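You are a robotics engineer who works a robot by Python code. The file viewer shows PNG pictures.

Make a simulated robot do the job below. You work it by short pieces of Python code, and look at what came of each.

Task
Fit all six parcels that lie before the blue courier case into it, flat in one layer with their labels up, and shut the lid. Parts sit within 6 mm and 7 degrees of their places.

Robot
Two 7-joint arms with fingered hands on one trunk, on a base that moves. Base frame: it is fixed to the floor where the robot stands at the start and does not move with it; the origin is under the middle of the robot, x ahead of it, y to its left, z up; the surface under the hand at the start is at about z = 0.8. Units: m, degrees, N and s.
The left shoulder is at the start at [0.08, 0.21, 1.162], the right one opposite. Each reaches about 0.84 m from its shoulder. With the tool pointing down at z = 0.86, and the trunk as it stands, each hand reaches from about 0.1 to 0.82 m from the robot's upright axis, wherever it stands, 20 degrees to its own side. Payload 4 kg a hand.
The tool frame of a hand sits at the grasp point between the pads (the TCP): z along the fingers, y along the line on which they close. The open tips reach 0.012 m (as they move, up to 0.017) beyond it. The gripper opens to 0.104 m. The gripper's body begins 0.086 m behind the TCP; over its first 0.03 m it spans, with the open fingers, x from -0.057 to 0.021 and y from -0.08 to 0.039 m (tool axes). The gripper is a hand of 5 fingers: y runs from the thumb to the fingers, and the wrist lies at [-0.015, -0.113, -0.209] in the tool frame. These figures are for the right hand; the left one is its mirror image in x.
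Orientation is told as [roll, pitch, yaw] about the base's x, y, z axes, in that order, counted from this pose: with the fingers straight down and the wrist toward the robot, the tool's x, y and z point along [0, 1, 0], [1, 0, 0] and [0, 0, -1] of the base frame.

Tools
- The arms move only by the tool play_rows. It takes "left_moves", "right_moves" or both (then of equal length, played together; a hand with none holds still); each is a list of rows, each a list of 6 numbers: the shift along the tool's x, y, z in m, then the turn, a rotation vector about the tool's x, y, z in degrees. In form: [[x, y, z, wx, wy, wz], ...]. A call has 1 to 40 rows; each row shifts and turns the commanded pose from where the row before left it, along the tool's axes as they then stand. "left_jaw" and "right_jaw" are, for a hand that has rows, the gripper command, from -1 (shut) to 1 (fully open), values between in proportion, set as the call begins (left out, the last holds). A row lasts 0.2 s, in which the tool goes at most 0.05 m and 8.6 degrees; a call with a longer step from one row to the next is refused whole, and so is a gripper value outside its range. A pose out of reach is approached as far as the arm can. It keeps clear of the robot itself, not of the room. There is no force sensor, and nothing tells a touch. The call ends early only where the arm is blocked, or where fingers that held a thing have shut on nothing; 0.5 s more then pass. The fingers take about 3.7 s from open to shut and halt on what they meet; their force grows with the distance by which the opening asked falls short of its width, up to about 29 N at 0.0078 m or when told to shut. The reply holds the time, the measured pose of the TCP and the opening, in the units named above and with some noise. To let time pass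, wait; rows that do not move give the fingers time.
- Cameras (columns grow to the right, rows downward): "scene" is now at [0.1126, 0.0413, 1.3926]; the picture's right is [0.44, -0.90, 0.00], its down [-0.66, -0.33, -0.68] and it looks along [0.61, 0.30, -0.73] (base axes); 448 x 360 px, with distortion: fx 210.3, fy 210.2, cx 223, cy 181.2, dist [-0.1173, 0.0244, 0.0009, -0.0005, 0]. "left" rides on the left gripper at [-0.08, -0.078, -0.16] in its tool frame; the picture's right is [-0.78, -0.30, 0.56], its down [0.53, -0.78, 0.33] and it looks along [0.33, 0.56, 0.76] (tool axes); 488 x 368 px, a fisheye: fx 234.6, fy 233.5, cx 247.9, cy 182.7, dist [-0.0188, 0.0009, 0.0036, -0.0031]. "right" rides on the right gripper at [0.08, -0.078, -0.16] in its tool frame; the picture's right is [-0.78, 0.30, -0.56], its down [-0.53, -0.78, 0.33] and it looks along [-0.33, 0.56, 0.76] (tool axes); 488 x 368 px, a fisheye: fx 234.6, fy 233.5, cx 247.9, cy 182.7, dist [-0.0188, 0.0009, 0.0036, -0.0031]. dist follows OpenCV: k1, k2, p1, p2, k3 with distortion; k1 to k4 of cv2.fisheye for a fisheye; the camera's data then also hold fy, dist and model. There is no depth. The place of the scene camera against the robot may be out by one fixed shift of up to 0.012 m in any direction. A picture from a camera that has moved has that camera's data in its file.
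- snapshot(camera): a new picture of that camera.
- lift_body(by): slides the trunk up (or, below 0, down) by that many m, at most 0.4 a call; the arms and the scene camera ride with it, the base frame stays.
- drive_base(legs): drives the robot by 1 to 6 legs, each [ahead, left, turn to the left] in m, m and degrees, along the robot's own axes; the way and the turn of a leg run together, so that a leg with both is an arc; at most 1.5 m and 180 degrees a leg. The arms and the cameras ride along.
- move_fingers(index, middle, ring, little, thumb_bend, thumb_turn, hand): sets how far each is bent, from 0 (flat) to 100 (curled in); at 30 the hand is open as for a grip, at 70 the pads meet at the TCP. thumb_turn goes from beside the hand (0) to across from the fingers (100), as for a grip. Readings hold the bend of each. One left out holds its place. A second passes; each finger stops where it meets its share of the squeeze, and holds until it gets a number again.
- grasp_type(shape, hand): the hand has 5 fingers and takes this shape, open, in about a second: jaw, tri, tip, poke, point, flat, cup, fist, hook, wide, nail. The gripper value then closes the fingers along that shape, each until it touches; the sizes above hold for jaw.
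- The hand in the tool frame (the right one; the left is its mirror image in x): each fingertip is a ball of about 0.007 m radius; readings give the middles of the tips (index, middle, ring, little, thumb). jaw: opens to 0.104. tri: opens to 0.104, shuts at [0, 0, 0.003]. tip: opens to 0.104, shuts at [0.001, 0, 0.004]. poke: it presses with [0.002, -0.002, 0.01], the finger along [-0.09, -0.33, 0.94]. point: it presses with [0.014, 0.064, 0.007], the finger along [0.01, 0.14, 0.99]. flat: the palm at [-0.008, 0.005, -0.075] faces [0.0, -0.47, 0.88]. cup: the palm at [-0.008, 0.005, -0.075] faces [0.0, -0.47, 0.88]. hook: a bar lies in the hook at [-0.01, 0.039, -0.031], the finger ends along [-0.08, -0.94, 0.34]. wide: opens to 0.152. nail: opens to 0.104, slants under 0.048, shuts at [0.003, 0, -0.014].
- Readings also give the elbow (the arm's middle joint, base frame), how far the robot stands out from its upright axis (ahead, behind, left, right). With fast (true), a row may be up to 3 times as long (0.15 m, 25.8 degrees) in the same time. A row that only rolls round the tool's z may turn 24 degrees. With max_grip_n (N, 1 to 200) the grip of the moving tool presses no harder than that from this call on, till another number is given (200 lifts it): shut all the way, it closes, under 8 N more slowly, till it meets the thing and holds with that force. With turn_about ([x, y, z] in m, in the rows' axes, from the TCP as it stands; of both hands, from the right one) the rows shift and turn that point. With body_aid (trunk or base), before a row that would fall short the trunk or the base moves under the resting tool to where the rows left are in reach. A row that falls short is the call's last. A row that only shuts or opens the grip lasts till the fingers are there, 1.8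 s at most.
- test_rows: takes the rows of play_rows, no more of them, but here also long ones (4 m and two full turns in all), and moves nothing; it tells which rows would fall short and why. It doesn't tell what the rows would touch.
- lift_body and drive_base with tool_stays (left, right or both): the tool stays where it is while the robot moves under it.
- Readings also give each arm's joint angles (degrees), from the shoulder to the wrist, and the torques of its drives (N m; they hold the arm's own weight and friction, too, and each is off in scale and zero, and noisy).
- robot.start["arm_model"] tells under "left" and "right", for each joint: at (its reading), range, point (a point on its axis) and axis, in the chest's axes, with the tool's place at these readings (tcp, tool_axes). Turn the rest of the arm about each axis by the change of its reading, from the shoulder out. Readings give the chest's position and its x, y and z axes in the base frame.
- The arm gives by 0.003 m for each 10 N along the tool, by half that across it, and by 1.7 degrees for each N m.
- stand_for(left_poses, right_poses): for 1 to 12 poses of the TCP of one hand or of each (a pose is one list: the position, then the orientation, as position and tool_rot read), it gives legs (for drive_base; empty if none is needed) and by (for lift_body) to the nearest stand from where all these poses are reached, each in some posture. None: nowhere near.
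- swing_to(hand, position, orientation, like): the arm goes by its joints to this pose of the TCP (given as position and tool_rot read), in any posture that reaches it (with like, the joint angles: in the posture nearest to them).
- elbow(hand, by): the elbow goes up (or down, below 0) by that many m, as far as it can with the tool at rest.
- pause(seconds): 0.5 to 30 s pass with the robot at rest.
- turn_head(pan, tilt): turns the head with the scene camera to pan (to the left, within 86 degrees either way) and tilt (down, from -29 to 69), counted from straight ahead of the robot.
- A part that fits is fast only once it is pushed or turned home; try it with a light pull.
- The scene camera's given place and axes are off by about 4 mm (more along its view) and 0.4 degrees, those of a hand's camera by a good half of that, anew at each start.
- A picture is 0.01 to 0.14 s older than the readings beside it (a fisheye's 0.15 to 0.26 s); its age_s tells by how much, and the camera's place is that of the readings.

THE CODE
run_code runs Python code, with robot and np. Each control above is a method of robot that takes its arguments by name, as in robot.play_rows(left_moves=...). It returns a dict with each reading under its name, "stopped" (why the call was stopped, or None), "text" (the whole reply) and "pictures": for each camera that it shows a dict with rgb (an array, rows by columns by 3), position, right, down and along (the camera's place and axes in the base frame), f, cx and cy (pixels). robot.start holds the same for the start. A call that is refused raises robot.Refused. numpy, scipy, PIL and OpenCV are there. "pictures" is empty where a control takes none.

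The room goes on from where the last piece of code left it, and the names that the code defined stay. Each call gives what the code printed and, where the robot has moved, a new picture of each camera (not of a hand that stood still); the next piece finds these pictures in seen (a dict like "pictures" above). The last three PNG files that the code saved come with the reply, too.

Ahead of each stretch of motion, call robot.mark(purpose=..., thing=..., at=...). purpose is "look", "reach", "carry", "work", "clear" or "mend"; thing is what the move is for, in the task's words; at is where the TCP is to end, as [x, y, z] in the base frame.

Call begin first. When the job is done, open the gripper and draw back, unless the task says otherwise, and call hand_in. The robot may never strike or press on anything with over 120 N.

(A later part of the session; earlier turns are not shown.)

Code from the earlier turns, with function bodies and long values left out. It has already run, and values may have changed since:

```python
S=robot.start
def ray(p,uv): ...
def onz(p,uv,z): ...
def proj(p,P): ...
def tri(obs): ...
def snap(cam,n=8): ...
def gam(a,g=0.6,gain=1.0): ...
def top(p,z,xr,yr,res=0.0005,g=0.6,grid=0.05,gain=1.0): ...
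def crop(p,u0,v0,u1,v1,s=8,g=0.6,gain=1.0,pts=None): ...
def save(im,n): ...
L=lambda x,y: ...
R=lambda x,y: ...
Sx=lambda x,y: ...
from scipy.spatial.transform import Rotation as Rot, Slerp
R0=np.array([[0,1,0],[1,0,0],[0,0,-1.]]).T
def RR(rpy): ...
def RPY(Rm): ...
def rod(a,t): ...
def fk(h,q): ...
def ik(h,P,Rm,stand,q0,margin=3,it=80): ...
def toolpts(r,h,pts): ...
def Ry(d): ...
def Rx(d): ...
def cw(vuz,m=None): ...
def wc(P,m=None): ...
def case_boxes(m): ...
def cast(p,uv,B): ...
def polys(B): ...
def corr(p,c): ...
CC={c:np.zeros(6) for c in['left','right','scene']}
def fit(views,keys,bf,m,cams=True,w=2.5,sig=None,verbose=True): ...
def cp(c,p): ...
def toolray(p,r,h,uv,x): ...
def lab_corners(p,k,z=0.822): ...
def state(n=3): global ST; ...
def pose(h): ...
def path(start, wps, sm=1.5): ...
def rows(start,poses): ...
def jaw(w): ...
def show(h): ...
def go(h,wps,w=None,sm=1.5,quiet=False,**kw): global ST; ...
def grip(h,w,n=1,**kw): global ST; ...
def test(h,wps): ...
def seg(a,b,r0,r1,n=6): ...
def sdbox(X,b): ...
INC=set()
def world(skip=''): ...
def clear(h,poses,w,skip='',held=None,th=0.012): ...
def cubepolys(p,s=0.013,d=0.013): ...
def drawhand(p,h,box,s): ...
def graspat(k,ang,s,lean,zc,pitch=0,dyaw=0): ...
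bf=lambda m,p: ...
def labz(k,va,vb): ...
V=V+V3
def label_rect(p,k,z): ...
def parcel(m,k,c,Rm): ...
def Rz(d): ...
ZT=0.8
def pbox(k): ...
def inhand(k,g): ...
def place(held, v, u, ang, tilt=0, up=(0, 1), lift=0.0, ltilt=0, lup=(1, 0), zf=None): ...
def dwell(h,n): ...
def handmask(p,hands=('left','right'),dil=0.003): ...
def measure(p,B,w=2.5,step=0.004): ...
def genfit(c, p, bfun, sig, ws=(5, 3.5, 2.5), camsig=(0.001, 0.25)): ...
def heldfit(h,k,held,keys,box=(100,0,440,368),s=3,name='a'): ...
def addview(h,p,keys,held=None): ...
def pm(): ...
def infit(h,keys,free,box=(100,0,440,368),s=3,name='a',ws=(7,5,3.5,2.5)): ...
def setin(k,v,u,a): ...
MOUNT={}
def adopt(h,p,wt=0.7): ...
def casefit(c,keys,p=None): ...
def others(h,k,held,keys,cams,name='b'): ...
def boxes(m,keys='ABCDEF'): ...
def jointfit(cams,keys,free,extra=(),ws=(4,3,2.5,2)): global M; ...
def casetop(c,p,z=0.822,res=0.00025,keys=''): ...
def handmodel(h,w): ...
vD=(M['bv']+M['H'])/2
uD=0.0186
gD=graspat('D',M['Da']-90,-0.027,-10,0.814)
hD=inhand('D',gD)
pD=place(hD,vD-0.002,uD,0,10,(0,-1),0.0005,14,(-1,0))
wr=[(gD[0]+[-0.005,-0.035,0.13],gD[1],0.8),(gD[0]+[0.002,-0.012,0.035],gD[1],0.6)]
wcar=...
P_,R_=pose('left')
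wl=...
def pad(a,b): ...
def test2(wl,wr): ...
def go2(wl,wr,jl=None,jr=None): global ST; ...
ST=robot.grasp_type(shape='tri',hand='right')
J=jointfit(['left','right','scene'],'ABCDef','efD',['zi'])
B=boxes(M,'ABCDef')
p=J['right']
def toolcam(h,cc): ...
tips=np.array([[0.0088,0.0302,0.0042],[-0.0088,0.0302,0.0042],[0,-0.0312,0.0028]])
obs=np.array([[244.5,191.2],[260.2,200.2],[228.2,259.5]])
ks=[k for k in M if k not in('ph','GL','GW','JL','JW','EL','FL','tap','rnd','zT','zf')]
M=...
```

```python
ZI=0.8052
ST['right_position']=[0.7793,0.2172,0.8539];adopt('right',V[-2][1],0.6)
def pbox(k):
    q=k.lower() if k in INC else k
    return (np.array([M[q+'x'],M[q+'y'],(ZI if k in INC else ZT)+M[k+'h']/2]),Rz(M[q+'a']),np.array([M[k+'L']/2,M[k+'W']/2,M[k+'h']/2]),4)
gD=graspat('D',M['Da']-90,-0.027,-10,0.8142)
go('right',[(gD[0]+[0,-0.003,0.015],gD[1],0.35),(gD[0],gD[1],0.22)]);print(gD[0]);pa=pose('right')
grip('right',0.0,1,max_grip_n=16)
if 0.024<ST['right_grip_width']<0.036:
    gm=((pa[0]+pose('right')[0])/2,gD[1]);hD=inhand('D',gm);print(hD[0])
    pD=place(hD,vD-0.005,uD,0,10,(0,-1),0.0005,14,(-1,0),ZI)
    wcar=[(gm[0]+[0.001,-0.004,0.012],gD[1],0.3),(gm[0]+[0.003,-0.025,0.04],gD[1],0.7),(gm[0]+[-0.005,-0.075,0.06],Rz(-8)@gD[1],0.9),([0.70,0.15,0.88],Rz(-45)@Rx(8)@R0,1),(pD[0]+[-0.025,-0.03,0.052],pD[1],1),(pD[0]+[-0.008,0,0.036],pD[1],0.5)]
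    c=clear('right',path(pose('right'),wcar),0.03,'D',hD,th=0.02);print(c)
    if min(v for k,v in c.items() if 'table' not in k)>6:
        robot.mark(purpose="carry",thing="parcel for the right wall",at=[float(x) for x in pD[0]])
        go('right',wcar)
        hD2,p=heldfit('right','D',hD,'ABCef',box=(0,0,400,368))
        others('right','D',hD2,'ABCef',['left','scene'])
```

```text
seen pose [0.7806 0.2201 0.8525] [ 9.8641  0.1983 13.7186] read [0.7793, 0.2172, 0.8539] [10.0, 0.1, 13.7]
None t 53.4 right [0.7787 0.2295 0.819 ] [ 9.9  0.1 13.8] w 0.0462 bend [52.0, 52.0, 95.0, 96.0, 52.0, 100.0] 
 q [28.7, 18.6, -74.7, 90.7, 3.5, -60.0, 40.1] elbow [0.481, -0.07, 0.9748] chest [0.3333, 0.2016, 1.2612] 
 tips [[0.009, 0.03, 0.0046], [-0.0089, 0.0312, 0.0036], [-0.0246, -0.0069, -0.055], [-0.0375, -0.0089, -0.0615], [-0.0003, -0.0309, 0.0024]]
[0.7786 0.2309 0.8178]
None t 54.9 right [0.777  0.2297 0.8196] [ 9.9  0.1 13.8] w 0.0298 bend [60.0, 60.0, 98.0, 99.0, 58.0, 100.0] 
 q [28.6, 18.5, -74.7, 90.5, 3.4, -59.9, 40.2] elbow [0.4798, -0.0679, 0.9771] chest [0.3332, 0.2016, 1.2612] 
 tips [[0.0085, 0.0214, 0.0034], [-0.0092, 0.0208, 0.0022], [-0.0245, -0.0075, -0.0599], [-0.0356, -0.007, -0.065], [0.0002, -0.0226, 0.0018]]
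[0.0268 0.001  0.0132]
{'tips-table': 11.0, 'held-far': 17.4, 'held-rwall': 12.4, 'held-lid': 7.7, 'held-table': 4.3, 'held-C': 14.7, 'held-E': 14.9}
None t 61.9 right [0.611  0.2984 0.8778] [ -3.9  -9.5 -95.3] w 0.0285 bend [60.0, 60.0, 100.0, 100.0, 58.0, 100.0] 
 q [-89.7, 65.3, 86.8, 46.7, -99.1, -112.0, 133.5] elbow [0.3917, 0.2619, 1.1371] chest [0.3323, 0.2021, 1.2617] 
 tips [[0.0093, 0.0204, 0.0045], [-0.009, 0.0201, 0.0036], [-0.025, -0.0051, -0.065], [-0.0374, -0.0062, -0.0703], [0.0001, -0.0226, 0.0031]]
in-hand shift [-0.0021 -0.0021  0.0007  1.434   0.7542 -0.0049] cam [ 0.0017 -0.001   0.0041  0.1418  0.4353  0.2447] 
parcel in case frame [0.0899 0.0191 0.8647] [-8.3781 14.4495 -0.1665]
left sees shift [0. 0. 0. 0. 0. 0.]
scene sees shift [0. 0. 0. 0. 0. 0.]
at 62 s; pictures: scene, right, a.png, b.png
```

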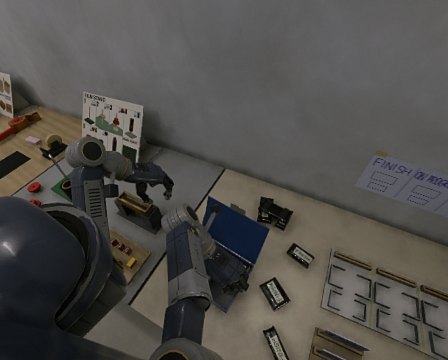

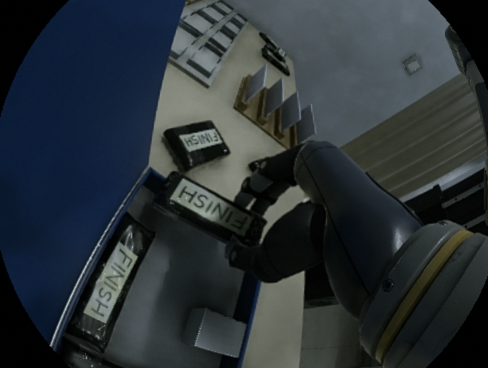

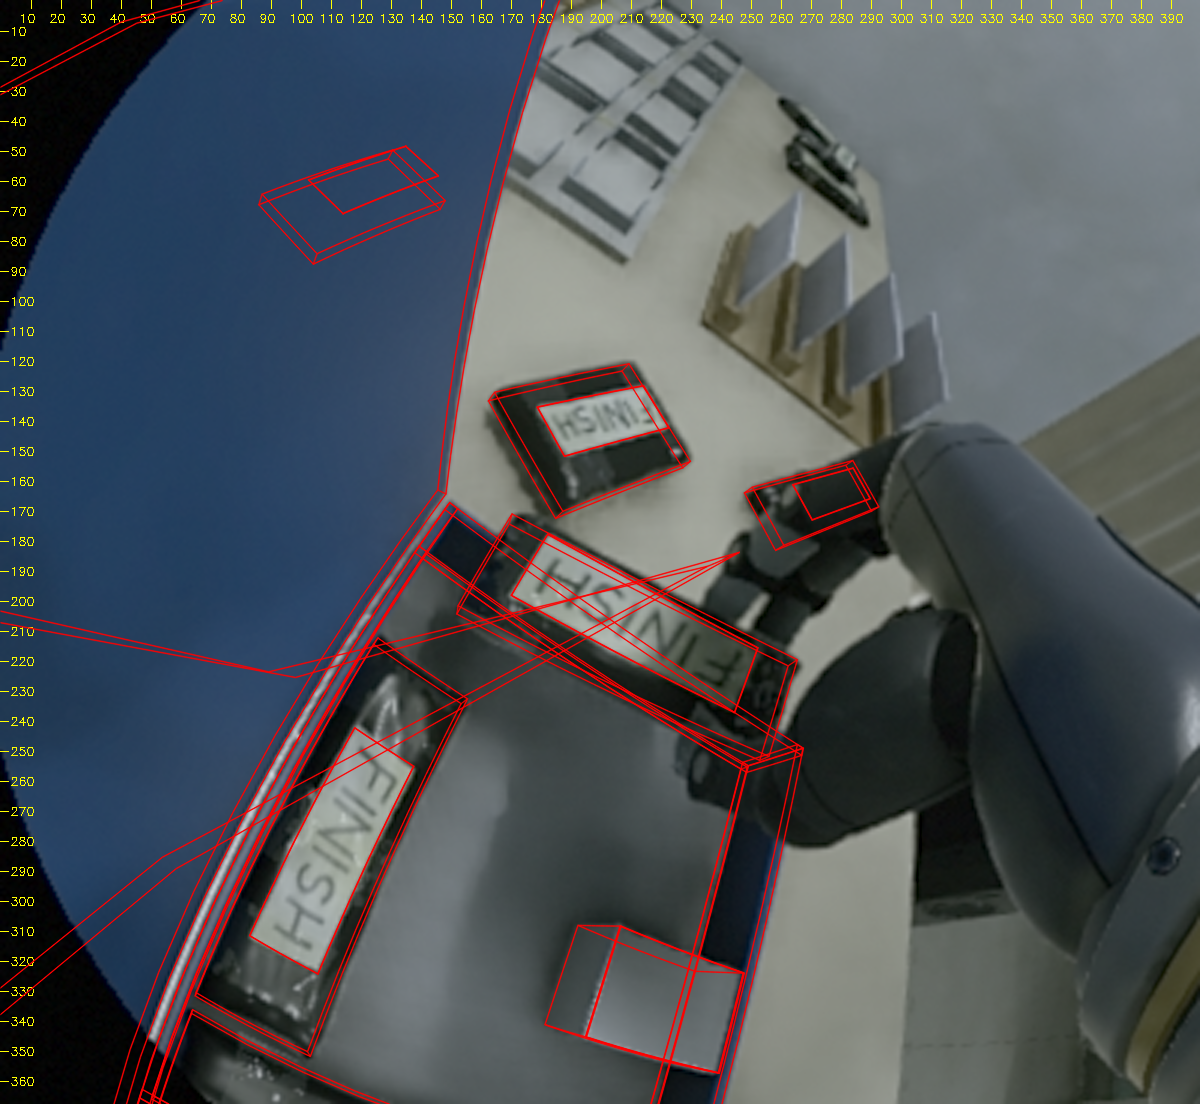

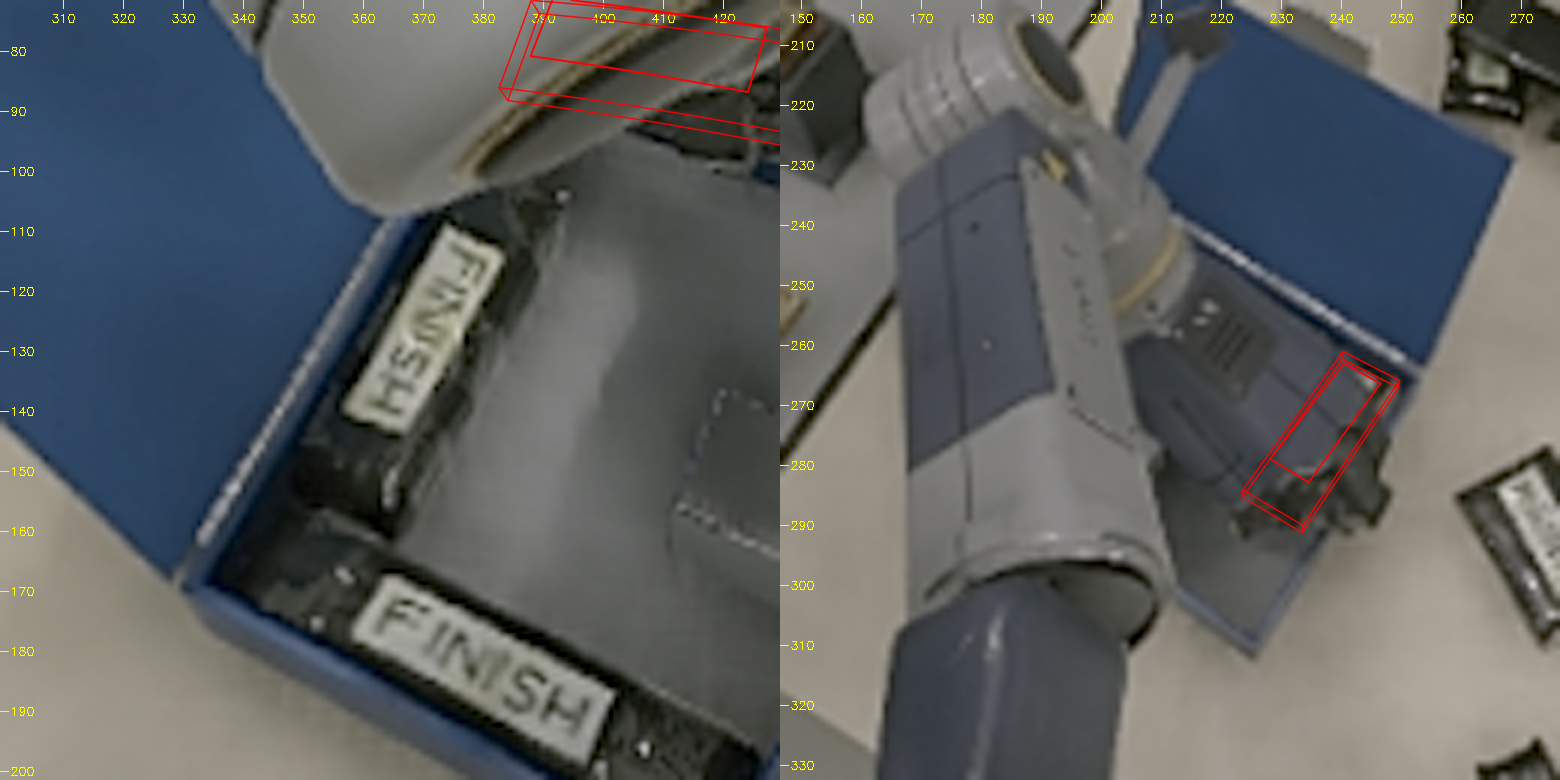

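```python
addview('right',p,'BCef',hD2)
for w in(2.5,2): M=fit(V,ks,bf,M,w=w)
print({k:round(float(M[k]),4) for k in M if k[0].islower()},CC);print(np.array([q['own'] for c,q in V if c=='right']))
def heldfit(h,k,held,keys,box=(100,0,440,368),s=3,name='a',sig=(.002,.001,.001,2.5,1.5,2)):
    p=snap(h,6);p['mask']=handmask(p);P_,R_=pose(h)
    q=dict(p);addview(h,q,keys,held);q=V.pop()[1]
    genfit(h,q,lambda x:boxes(M,keys),[],ws=(6,4,2.5,2));p['own']=q['own']
    r_=corr(p,p['own']);A=np.array([r_['right'],r_['down'],r_['along']]).T;Rs=Rot.from_matrix(A@MOUNT[h][1].T).as_matrix();Ps=r_['position']-Rs@MOUNT[h][0]
    c0=Ps+Rs@held[0];Rp=Rs@held[1]
    f=lambda x:(c0+Rp@x[:3],Rp@Rot.from_rotvec(np.radians(x[3:])).as_matrix())
    r_.pop('own');x=genfit(h,r_,lambda x:boxes(M,keys)+parcel(M,k,*f(x)),sig,camsig=(1e-5,1e-3))
    c,Rq=f(x);print('in-hand shift',x,'seen-read',Ps-P_,'\nparcel in case frame',wc(c),Rot.from_matrix(Rz(-M['th'])@Rq).as_euler('xyz',degrees=True))
    B=boxes(M,keys);save(crop(cp(h,p),*box,s=s,pts=polys(B[:7]+B[8::4]+B[11::4]+parcel(M,k,c,Rq)[::3])),name)
    p['true']=((c-Ps)@Rs,Rs.T@Rq,held[2])
    return ((c-P_)@R_,R_.T@Rq,held[2]),p
hD2,p=heldfit('right','D',hD,'BCef',box=(50,100,330,368),s=4)
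pD=place(hD2,vD-0.005,uD,0,9,(0,-1),0.0005,14,(-1,0),ZI);print(pD[0]-pose('right')[0],RPY(pD[1]),clear('right',[place(p['true'],vD-0.005,uD,0,9,(0,-1),0.0005,14,(-1,0),ZI)],0.03,'D',p['true'],th=0.009));test('right',[pD])
```

```text
[837, 880, 734, 684, 417, 824, 681, 301, 827, 462, 840, 546, 709, 449, 588, 455] 2274.9
[854, 890, 758, 745, 445, 892, 741, 292, 893, 474, 910, 550, 775, 429, 670, 431] 2099.5
{'x0': 0.545, 'y0': 0.2842, 'th': -7.4462, 't': 0.0034, 'zt': 0.8347, 'zf': 0.8068, 'z0': 0.8031, 'bu0': 0.0875, 'bu1': 0.1238, 'bv': 0.0491, 'bz': 0.8332, 'la': 18.2544, 'll': 0.1558, 'lo': 0.0036, 'ph': 0.022, 'zT': 0.7998, 'tap': 0.006, 'rnd': 0.0047, 'fx': 0.6444, 'fy': 0.4542, 'fa': -7.998, 'ex': 0.6887, 'ey': 0.3667, 'ea': 82.7295, 'zi': 0.8051} {'left': array([ 0.0035,  0.0001,  0.0004,  0.0769, -0.1587, -0.123 ]), 'right': array([-0.0003,  0.0002,  0.0009, -0.0965, -0.0272, -0.0748]), 'scene': array([ 0.0044,  0.0086,  0.0015, -0.2686, -0.2334, -0.0383])}
[[ 0.0004 -0.0002  0.     -0.0087  0.011   0.0331]
 [ 0.0003  0.0015 -0.0017 -0.0963 -0.1049  0.0261]
 [ 0.0003 -0.0003 -0.0001  0.052  -0.0766 -0.0426]
 [ 0.0001 -0.0006  0.      0.0454 -0.0511 -0.0531]
 [-0.0016  0.0002 -0.     -0.0013  0.0537 -0.0603]
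 [ 0.0006 -0.0006  0.0019 -0.0065  0.1636  0.0848]]
in-hand shift [-0.0011  0.0003 -0.0003  0.593   0.8505  0.3895] seen-read [ 0.0013 -0.0021  0.0018] 
parcel in case frame [0.0899 0.0185 0.8648] [-9.2311 14.8181 -0.1468]
[ 0.0096  0.0007 -0.0351] [ -3.0627  -9.3077 -95.3475] {'tips-rwall': 2.0, 'held-far': 1.6, 'held-rwall': 2.8, 'held-floor': -1.1, 'held-table': 5.7, 'held-E': 3.2}
every row is in reach
right fingertips at the last pose, as now bent (base frame): [[0.628, 0.277, 0.843], [0.61, 0.279, 0.844], [0.602, 0.316, 0.908], [0.59, 0.319, 0.914], [0.623, 0.32, 0.837]]
at 62 s; pictures: scene, a.png
```

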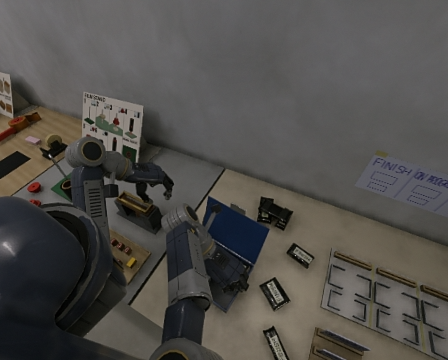

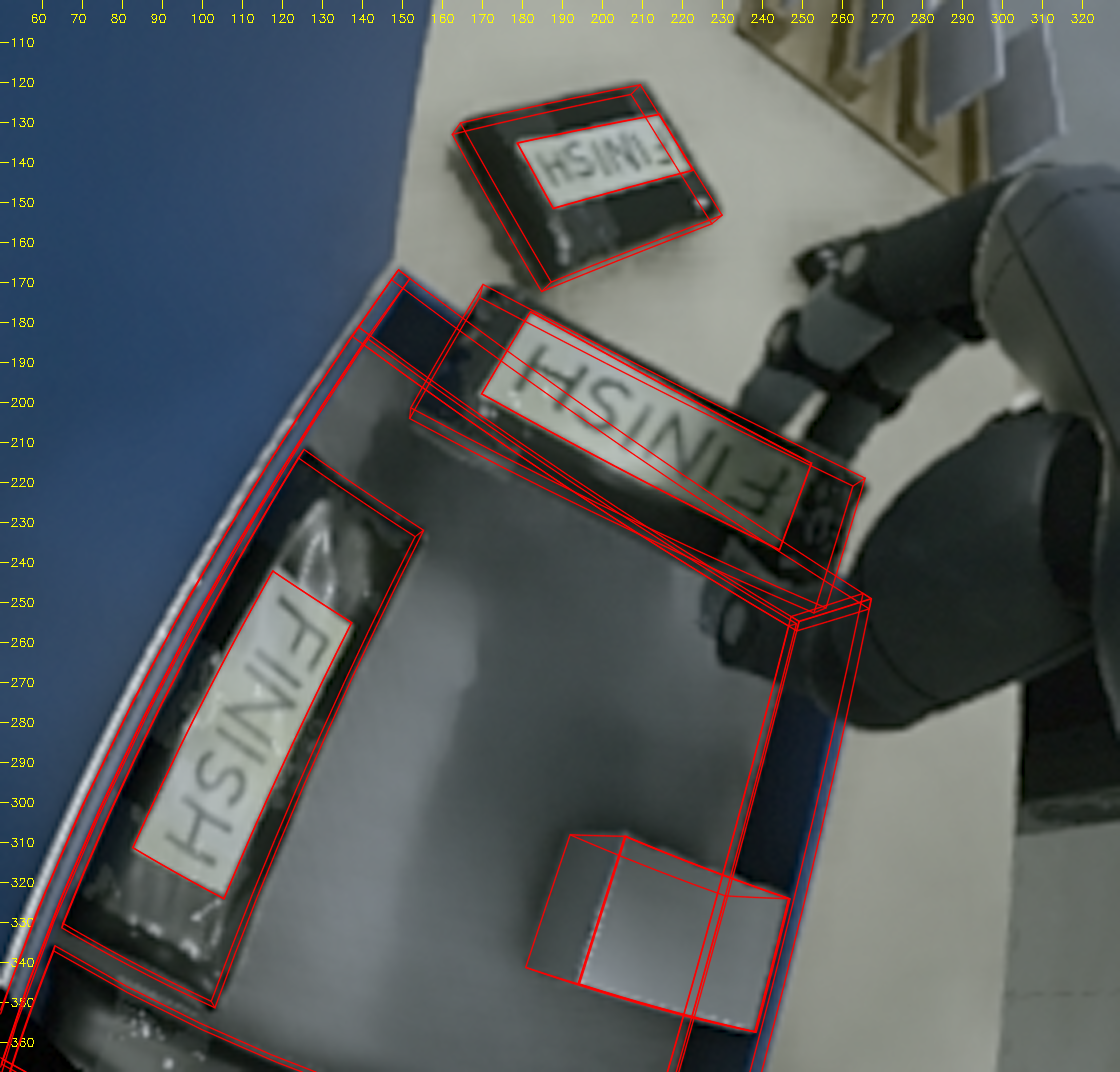

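```python
pD=place(hD2,vD-0.005,uD+0.0003,0,9,(0,-1),0.0,14,(-1,0),ZI)
st=go('right',[(pD[0]+[-0.006,0,0.02],pD[1],0.25),(pD[0],pD[1],0.18)])
hD3,p=heldfit('right','D',p['true'],'BCef',box=(50,80,330,368),s=3,name='b')
d=place(hD3,vD-0.005,uD,0,9,(0,-1),0.0,14,(-1,0),ZI)[0]-pose('right')[0];print('left over',d)
if not st and np.linalg.norm(d)<0.003:
    P_,R_=pose('right')
    robot.mark(purpose="clear",thing="parcel at the right wall",at=[float(x) for x in P_+[0,0,0.022]])
    go('right',[dwell('right',3),(P_+[0.0,0,0.022],R_,0.3)],w=0.040)
    setin('D',vD-0.002,uD,0)
    p=infit('right','BCdef','d',box=(50,80,330,368),s=3);adopt('right',p)
```

```text
None t 63.4 right [0.6222 0.2987 0.8436] [ -3.3  -9.3 -95.6] w 0.0285 bend [60.0, 60.0, 100.0, 100.0, 58.0, 100.0] 
 q [-85.3, 62.7, 86.4, 39.0, -96.9, -108.9, 138.6] elbow [0.413, 0.2572, 1.1247] chest [0.3326, 0.2022, 1.2618] 
 tips [[0.0093, 0.0204, 0.0045], [-0.009, 0.0201, 0.0036], [-0.025, -0.0051, -0.065], [-0.0374, -0.0062, -0.0703], [0.0001, -0.0226, 0.0031]]
in-hand shift [-0.      0.0001 -0.      0.6016  0.3175 -0.0467] seen-read [-0.0014 -0.0003  0.0017] 
parcel in case frame [0.0983 0.0217 0.8308] [-8.5422 14.4109 -0.1572]
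left over [ 0.001  -0.0013 -0.0014]
None t 65.7 right [0.6225 0.2986 0.8663] [ -3.1  -9.2 -95.4] w 0.0402 bend [55.0, 55.0, 95.0, 96.0, 54.0, 100.0] 
 q [-87.2, 64.0, 85.3, 43.0, -97.3, -110.9, 135.7] elbow [0.405, 0.2605, 1.127] chest [0.3322, 0.2021, 1.2618] 
 tips [[0.0091, 0.0275, 0.0043], [-0.009, 0.0268, 0.0041], [-0.0253, -0.0069, -0.056], [-0.0369, -0.0072, -0.0619], [0.0006, -0.0277, 0.0032]]
d ('v,u,ang', array([97.7175, 21.2088]), np.float64(-0.8))
shift [ 0.0001  0.0026 -0.7674] cam [-0.002   0.001   0.0039 -0.0513 -0.0004  0.0216]
seen pose [0.6214 0.2981 0.8612] [ -3.2564  -9.224  -95.5014] read [0.6225, 0.2986, 0.8663] [-3.1, -9.2, -95.4]
at 66 s; pictures: scene, right, b.png, a.png
```

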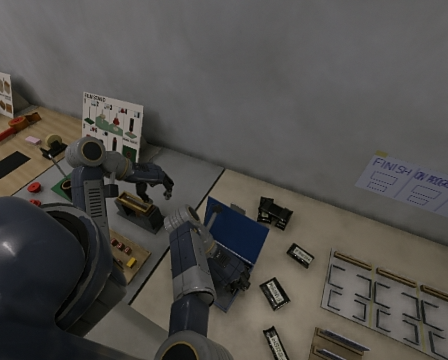

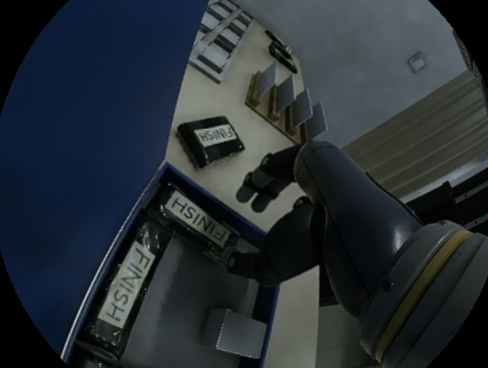

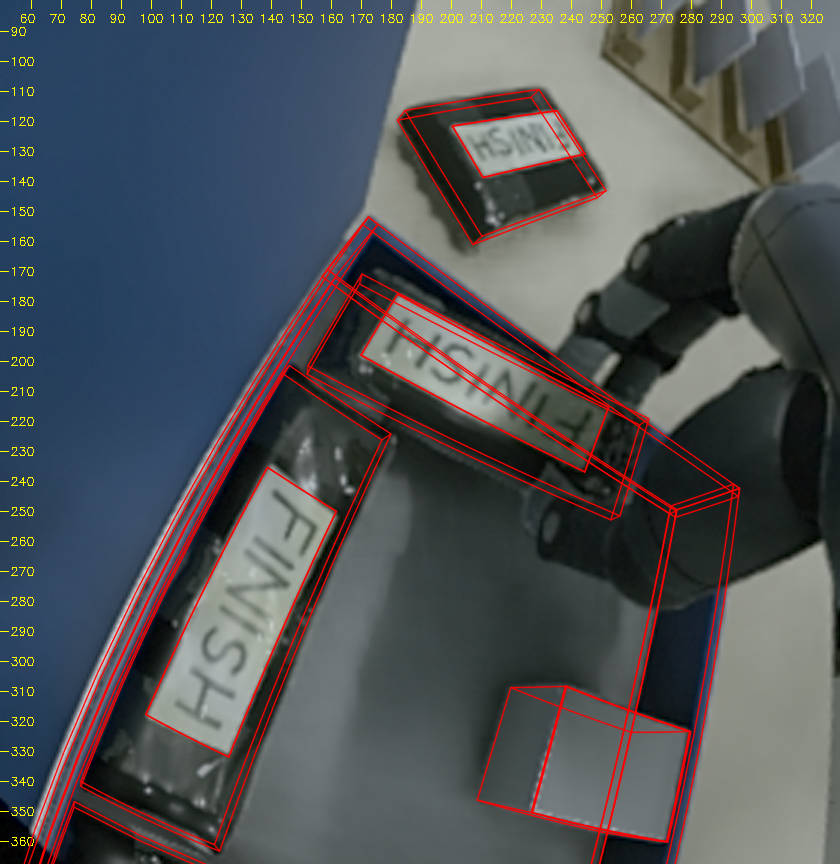

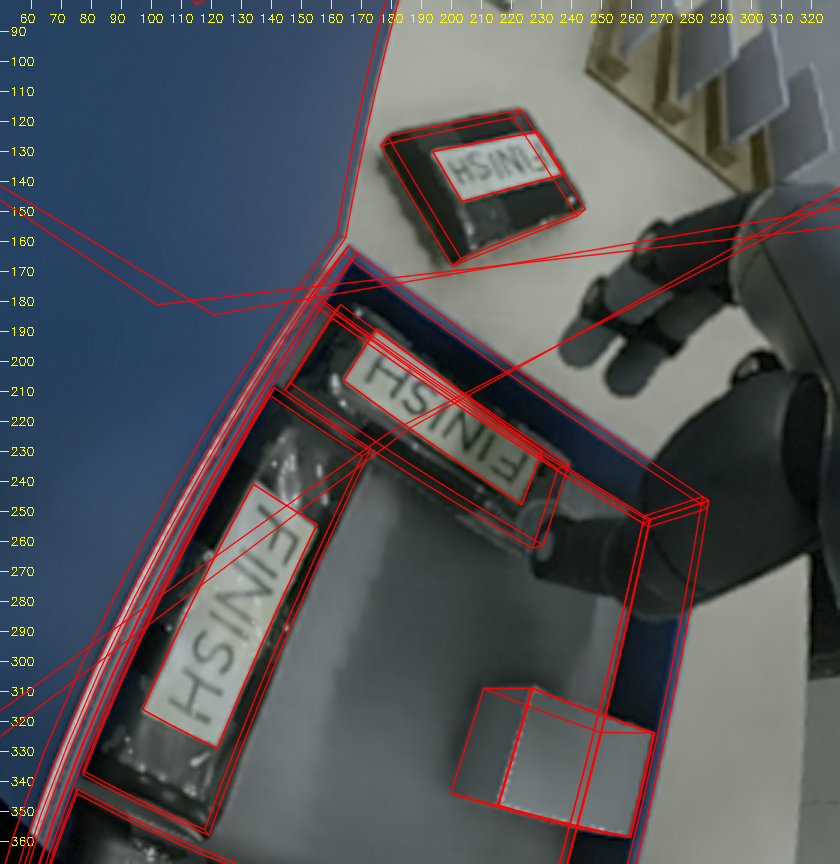

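```python
M['zf']=0.8068
_w=world
def world(skip=''):
    W_=_w(skip);b=W_['floor'];W_['floor']=(b[0]+[0,0,ZI-M['zf']],b[1],b[2]);W_['board']=(np.array([.78,-.15,.81]),np.eye(3),np.array([.105,.19,.012]));return W_
uC=M['bu0']/2
for s in(0.012,0.016):
  for lean in(8,11,14):
    g=graspat('C',M['Ca']-90,s,-lean,0.8175);hC=inhand('C',g);pC=place(hC,0.023,uC,90,20,(-1,0),0.003,zf=ZI)
    print(s,lean,clear('right',[g,(g[0]+[0,-.01,.03],g[1])],0.058,'C',th=0.03),RPY(pC[1]),clear('right',[pC],0.041,'C',hC,th=0.007),clear('right',[pC],0.052,'C',th=0.005))
```

```text
0.012 8 {'tips-table': 8.7, 'fingers-table': 24.9, 'thumb-table': 30.0, 'cam-lid': 15.4} [ 8.     20.     -7.4462] {'tips-near': 1.3, 'tips-D': 2.3, 'fingers-D': 2.4, 'held-near': 3.9, 'held-rwall': 2.7, 'held-floor': 3.0, 'held-block': 2.7, 'held-D': 3.0} {'tips-near': 1.8, 'tips-D': 2.4, 'fingers-D': 1.4}
0.012 11 {'tips-table': 8.3, 'fingers-table': 24.3, 'thumb-table': 29.8, 'cam-lid': 25.2} [11.     20.     -7.4462] {'tips-near': 1.3, 'tips-D': 2.4, 'fingers-D': 1.5, 'held-near': 3.9, 'held-rwall': 2.7, 'held-floor': 3.0, 'held-block': 2.7, 'held-D': 3.0} {'tips-near': 1.8, 'tips-D': 2.5, 'fingers-D': 0.5}
0.012 14 {'tips-table': 7.8, 'fingers-table': 23.6, 'thumb-table': 29.6} [14.     20.     -7.4462] {'tips-near': 1.2, 'tips-D': 2.5, 'fingers-D': 0.5, 'held-near': 3.9, 'held-rwall': 2.7, 'held-floor': 3.0, 'held-block': 2.7, 'held-D': 3.0} {'tips-near': 1.8, 'tips-D': 2.6, 'fingers-D': -0.5}
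0.016 8 {'tips-table': 8.7, 'fingers-table': 24.9, 'thumb-table': 30.0, 'cam-lid': 12.1} [ 8.     20.     -7.4462] {'tips-near': 1.3, 'tips-D': 6.3, 'fingers-D': 5.2, 'held-near': 3.9, 'held-rwall': 2.7, 'held-floor': 3.0, 'held-block': 2.7, 'held-D': 3.0} {'tips-near': 1.8, 'fingers-D': 4.5}
0.016 11 {'tips-table': 8.3, 'fingers-table': 24.3, 'thumb-table': 29.8, 'cam-lid': 21.8} [11.     20.     -7.4462] {'tips-near': 1.3, 'tips-D': 6.4, 'fingers-D': 4.2, 'held-near': 3.9, 'held-rwall': 2.7, 'held-floor': 3.0, 'held-block': 2.7, 'held-D': 3.0} {'tips-near': 1.8, 'fingers-D': 3.5}
0.016 14 {'tips-table': 7.8, 'fingers-table': 23.6, 'thumb-table': 29.6} [14.     20.     -7.4462] {'tips-near': 1.2, 'tips-D': 6.5, 'fingers-D': 3.2, 'held-near': 3.9, 'held-rwall': 2.7, 'held-floor': 3.0, 'held-block': 2.7, 'held-D': 3.0} {'tips-near': 1.8, 'fingers-D': 2.5}
at 66 s; pictures: none, as the robot has not moved
```

```python
gC=graspat('C',M['Ca']-90,0.016,-9,0.8172);P_,R_=pose('right')
wp=[(P_+[-0.003,-0.004,0.014],R_,0.4),([0.66,0.17,0.89],Rz(-52)@Rx(5)@R0,1),(gC[0]+[-0.008,-0.012,0.055],gC[1],1),(gC[0]+[0,-0.004,0.035],gC[1],0.5)]
c=clear('right',path(pose('right'),wp),0.058,'',th=0.025);print(c);test('right',wp+[gC])
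if min(c.values())>5:
    robot.mark(purpose="reach",thing="small far parcel",at=[float(x) for x in gC[0]])
    go('right',wp,w=0.059)
    J=jointfit(['left','right','scene'],'ABCdef','defC',['zi']);adopt('right',J['right'])
    save(np.hstack([casetop('left',J['left'],keys='def'),casetop('scene',J['scene'],keys='def')]),'a')
    B=boxes(M,'ABCdef');save(crop(cp('right',J['right']),0,40,340,368,s=3,pts=polys(B[:7]+B[8::4]+B[11::4])),'b')
```

```text
{'tips-C': 21.7}
every row is in reach
right fingertips at the last pose, as now bent (base frame): [[0.838, 0.15, 0.821], [0.833, 0.133, 0.818], [0.793, 0.119, 0.875], [0.789, 0.107, 0.879], [0.783, 0.157, 0.821]]
None t 69.0 right [0.8102 0.1454 0.8583] [  8.7   0.1 -16.6] w 0.058 bend [47.0, 48.0, 95.0, 96.0, 48.0, 100.0] 
 q [-71.0, 13.0, 51.5, 97.0, -25.1, -69.9, 37.9] elbow [0.4152, 0.05, 0.965] chest [0.332, 0.2016, 1.2622] 
 tips [[0.0087, 0.036, 0.0036], [-0.0092, 0.0365, 0.0035], [-0.0253, -0.0069, -0.056], [-0.0369, -0.0072, -0.0619], [-0.0005, -0.0381, 0.0035]]
d ('v,u,ang', array([98. , 21.9]), -2.2)
e ('v,u,ang', array([131.7, 100.7]), 90.1)
f ('v,u,ang', array([ 76.2, 181.4]), -0.4)
C [0.8055, 0.1354, 71.6928]
{'zi': 0.8052}
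seen pose [0.8101 0.1453 0.8589] [  8.561    0.2424 -16.6074] read [0.8102, 0.1454, 0.8583] [8.7, 0.1, -16.6]
at 69 s; pictures: scene, right, a.png, b.png
```

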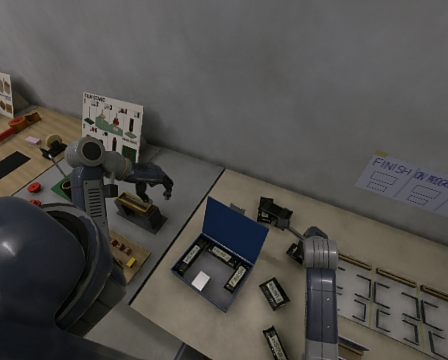

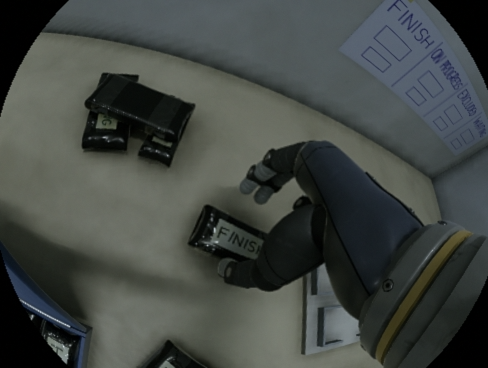

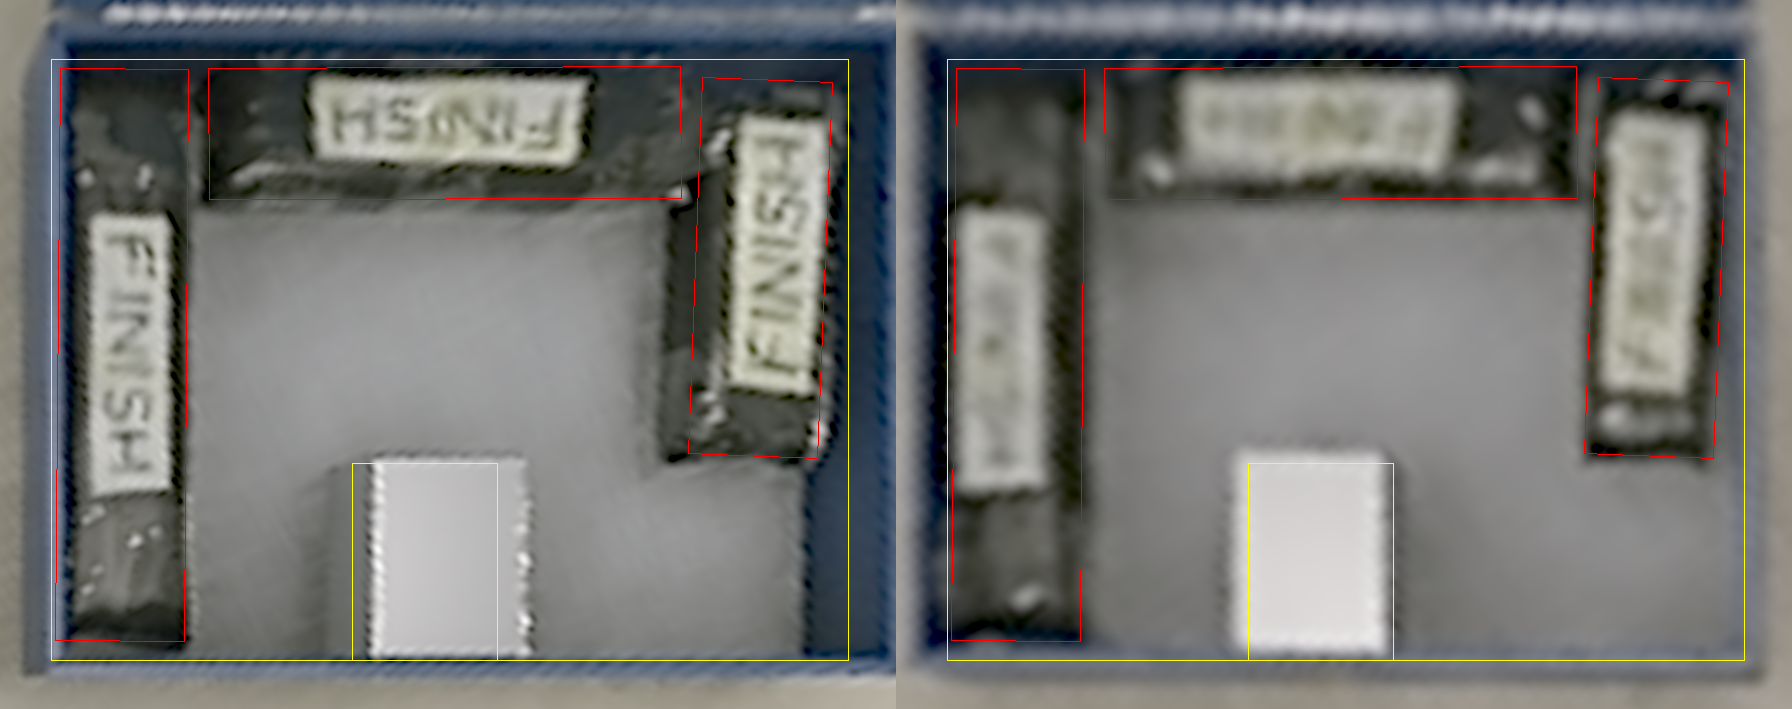

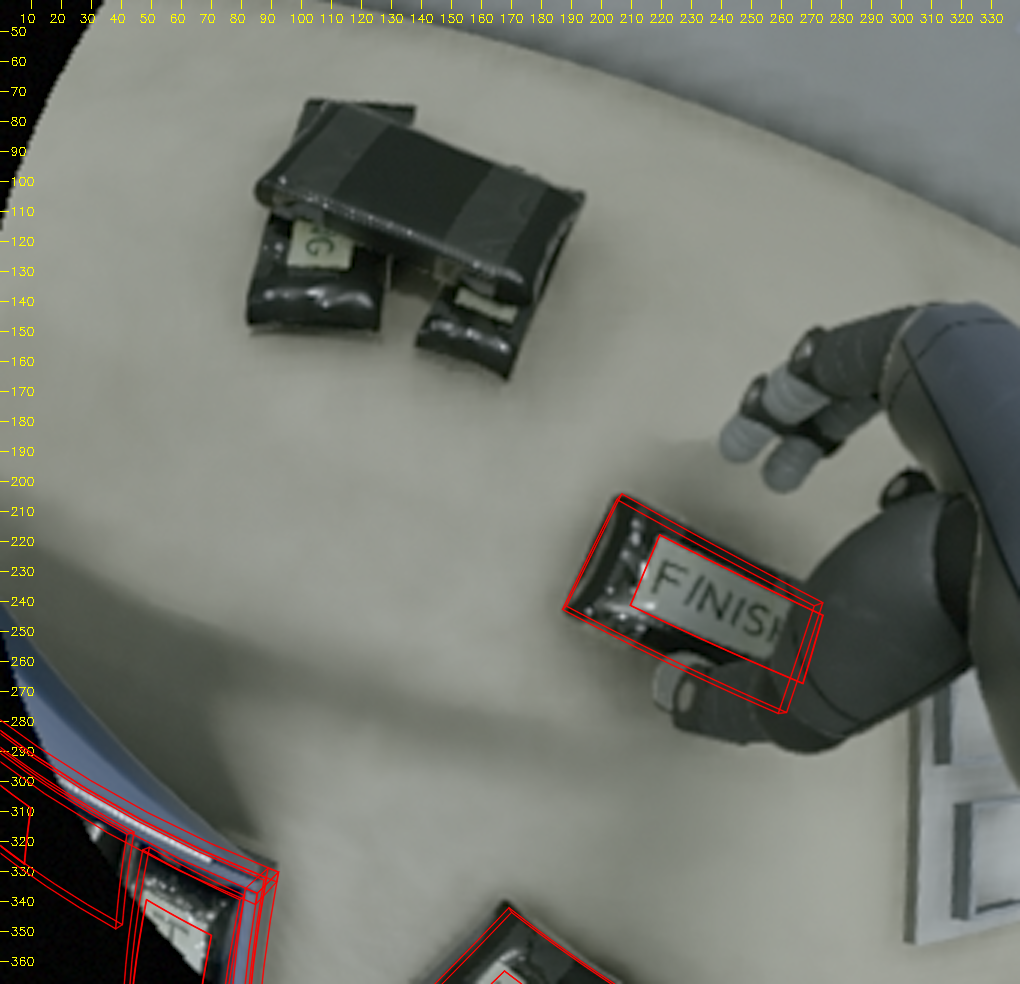

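```python
J['right']['keys']='ABCdef'
M['CL']=0.081
vs=[v for v in V if 'C' in v[1]['keys'] and v[0]!='scene']+[('right',J['right'])]*2
for w in(3,2.5,2): M=fit(vs,['C'+n for n in 'xyaWijrlwh'],bf,M,cams=False,w=w,verbose=False)
print({n:round(float(M['C'+n]),4) for n in 'xyaWijrlwh'})
gC=graspat('C',M['Ca']-90,0.017,-9,0.817)
go('right',[(gC[0]+[0,-0.001,0.018],gC[1],0.35),(gC[0],gC[1],0.22)]);print(gC[0]);pa=pose('right')
grip('right',0.0,1,max_grip_n=16)
gm=((pa[0]+pose('right')[0])/2,gC[1]);hC=inhand('C',gm);print(hC[0])
if 0.035<ST['right_grip_width']<0.046:
    pC=place(hC,0.023,uC,90,20,(-1,0),0.003,zf=ZI)
    wcar=[(gm[0]+[0,0,0.012],gC[1],0.3),(gm[0]+[-0.03,0,0.05],gC[1],0.8),([0.66,0.19,0.885],RR([9,10,-12]),1),(pC[0]+[0.008,-0.02,0.048],pC[1],1),(pC[0]+[0,0,0.034],pC[1],0.5)]
    c=clear('right',path(pose('right'),wcar),0.041,'C',hC,th=0.02);print(c);test('right',wcar+[pC])
```

```text
{'x': 0.8058, 'y': 0.1344, 'a': 73.6624, 'W': 0.0429, 'i': -0.006, 'j': 0.0008, 'r': 0.8684, 'l': 0.0634, 'w': 0.025, 'h': 0.0257}
None t 70.3 right [0.8106 0.1499 0.8205] [  8.9  -0.2 -16.2] w 0.058 bend [47.0, 48.0, 95.0, 96.0, 48.0, 100.0] 
 q [-71.9, 10.2, 50.9, 91.5, -25.0, -63.5, 42.7] elbow [0.4105, 0.0336, 0.9638] chest [0.332, 0.2015, 1.2622] 
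 tips [[0.0087, 0.036, 0.0036], [-0.0092, 0.0365, 0.0035], [-0.0253, -0.0069, -0.056], [-0.0369, -0.0072, -0.0619], [-0.0005, -0.0381, 0.0035]]
[0.8104 0.1501 0.8207]
None t 71.8 right [0.8107 0.15   0.8209] [  9.   -0.2 -16.2] w 0.0381 bend [55.0, 55.0, 98.0, 99.0, 55.0, 100.0] 
 q [-71.9, 10.2, 50.9, 91.5, -25.0, -63.5, 42.7] elbow [0.4105, 0.0336, 0.9638] chest [0.332, 0.2015, 1.2622] 
 tips [[0.0089, 0.0262, 0.0042], [-0.0092, 0.0263, 0.004], [-0.0252, -0.007, -0.0602], [-0.0368, -0.0072, -0.0661], [0.0, -0.0293, 0.0031]]
[-0.0173 -0.0003  0.0052]
{'tips-table': 13.0, 'cam-lid': 17.1, 'held-rwall': 8.2, 'held-block': 10.0, 'held-table': 4.8, 'held-D': 16.2}
every row is in reach
right fingertips at the last pose, as now bent (base frame): [[0.608, 0.346, 0.824], [0.604, 0.328, 0.821], [0.591, 0.304, 0.89], [0.591, 0.292, 0.894], [0.555, 0.343, 0.843]]
at 72 s; pictures: scene, right
```

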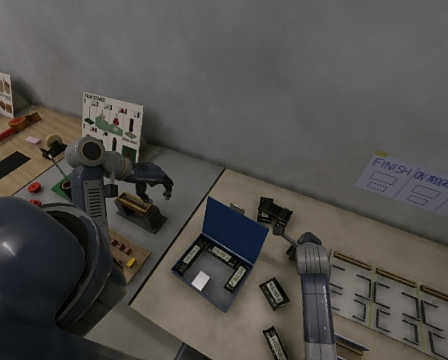

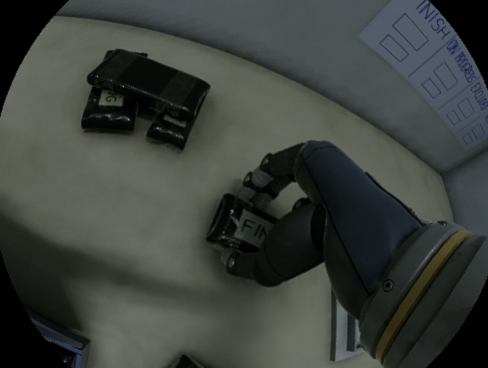

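```python
robot.mark(purpose="carry",thing="small parcel",at=[float(x) for x in pC[0]])
go('right',wcar)
hC2,p=heldfit('right','C',hC,'ABdef',box=(50,60,350,368),s=3,sig=(.002,.0015,.001,2,1.,1.5))
others('right','C',hC2,'ABdef',['left','scene'])
pC=place(hC2,0.023,uC,90,20,(-1,0),0.003,zf=ZI);print(pC[0]-pose('right')[0],RPY(pC[1]))
```

```text
None t 74.5 right [0.583  0.3385 0.8705] [ 9.1 20.1 -7.3] w 0.0379 bend [55.0, 55.0, 100.0, 100.0, 55.0, 100.0] 
 q [-90.4, 17.0, 28.5, 97.3, -21.6, -98.0, 68.3] elbow [0.3988, 0.0653, 0.9708] chest [0.3316, 0.2019, 1.2622] 
 tips [[0.0089, 0.0262, 0.0042], [-0.0092, 0.0263, 0.004], [-0.0254, -0.0037, -0.0656], [-0.0374, -0.0056, -0.0708], [0.0, -0.0293, 0.0031]]
in-hand shift [-0.0027  0.0009  0.0001 -0.4863 -0.4923  0.5339] seen-read [ 0.0007 -0.0009  0.0004] 
parcel in case frame [0.0276 0.039  0.8641] [19.8141 -0.5954 90.2948]
left sees shift [ 0.0007  0.0003 -0.      0.1308 -0.0639 -0.2756]
scene sees shift [0. 0. 0. 0. 0. 0.]
[ 0.0018  0.0046 -0.0367] [ 8.4647 20.2833 -7.8131]
at 74 s; pictures: scene, right, a.png, b.png
```

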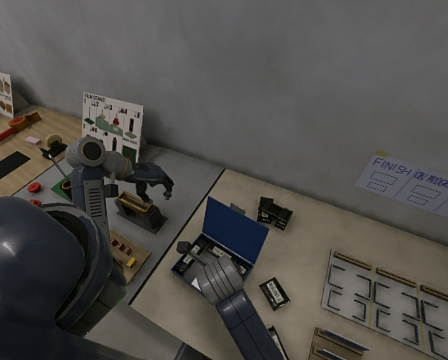

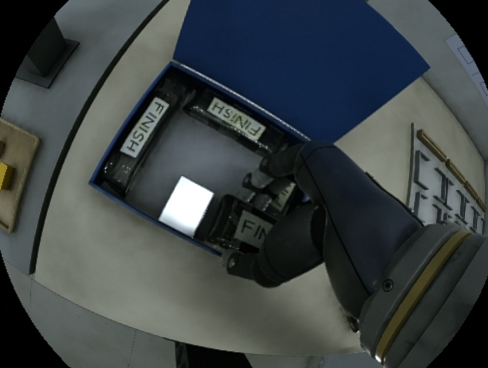

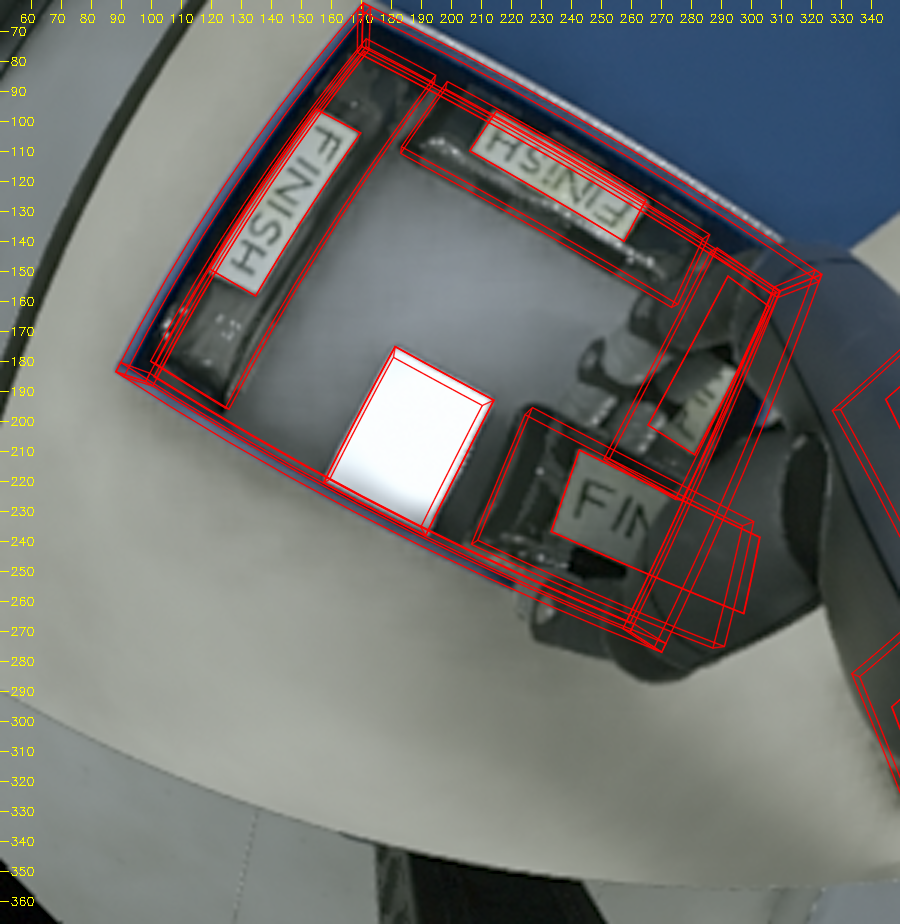

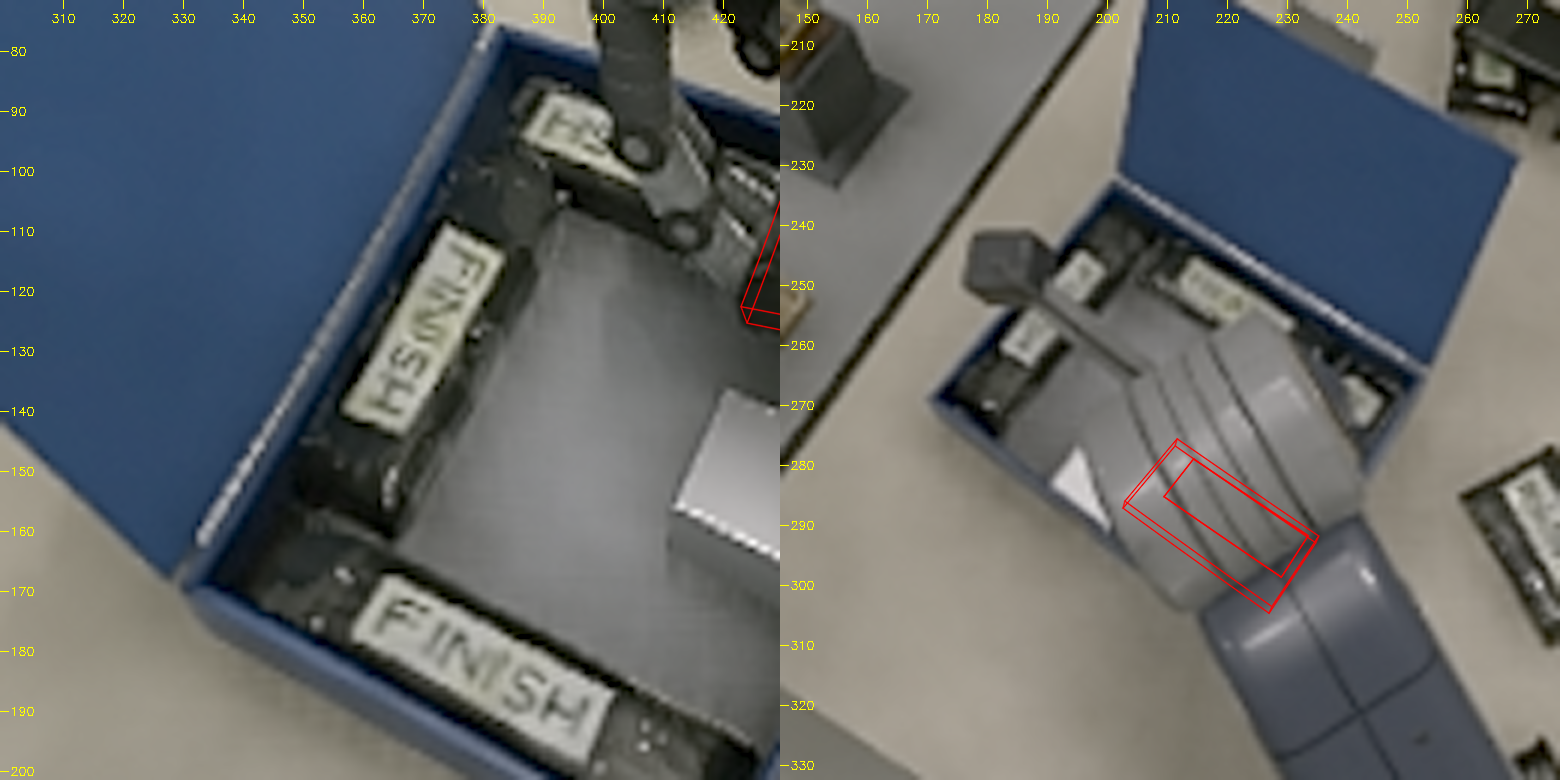

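```python
pC=place(hC2,0.023,uC-0.0004,90,20,(-1,0),0.002,zf=ZI)
st=go('right',[(pC[0]+[0,0,0.031],pC[1],0.15),(pC[0],pC[1],0.18)])
hC3,p=heldfit('right','C',p['true'],'ABdef',box=(50,40,350,330),s=3,name='b',sig=(.002,.0015,.001,2,1.,1.5))
d=place(hC3,0.023,uC,90,20,(-1,0),0.002,zf=ZI)[0]-pose('right')[0];print('left over',d)
q=snap('left',4);save(crop(q,370,60,488,190,s=7),'a')
```

```text
None t 76.1 right [0.5861 0.3433 0.8348] [ 8.5 20.4 -8. ] w 0.0375 bend [56.0, 56.0, 100.0, 100.0, 57.0, 100.0] 
 q [-89.8, 15.9, 28.4, 91.3, -20.7, -92.4, 70.7] elbow [0.4047, 0.0568, 0.9687] chest [0.3317, 0.2007, 1.2623] 
 tips [[0.0086, 0.0252, 0.0038], [-0.0088, 0.0258, 0.0048], [-0.0254, -0.0037, -0.0656], [-0.0374, -0.0056, -0.0708], [-0.0011, -0.0296, 0.0024]]
in-hand shift [-0.0023  0.0009 -0.0001  0.2868 -0.229  -0.0143] seen-read [-0.0003  0.0003 -0.0005] 
parcel in case frame [0.0279 0.0429 0.8279] [20.3351 -0.2228 89.5985]
left over [ 0.0008  0.0009 -0.0014]
at 76 s; pictures: scene, right, b.png, a.png
```

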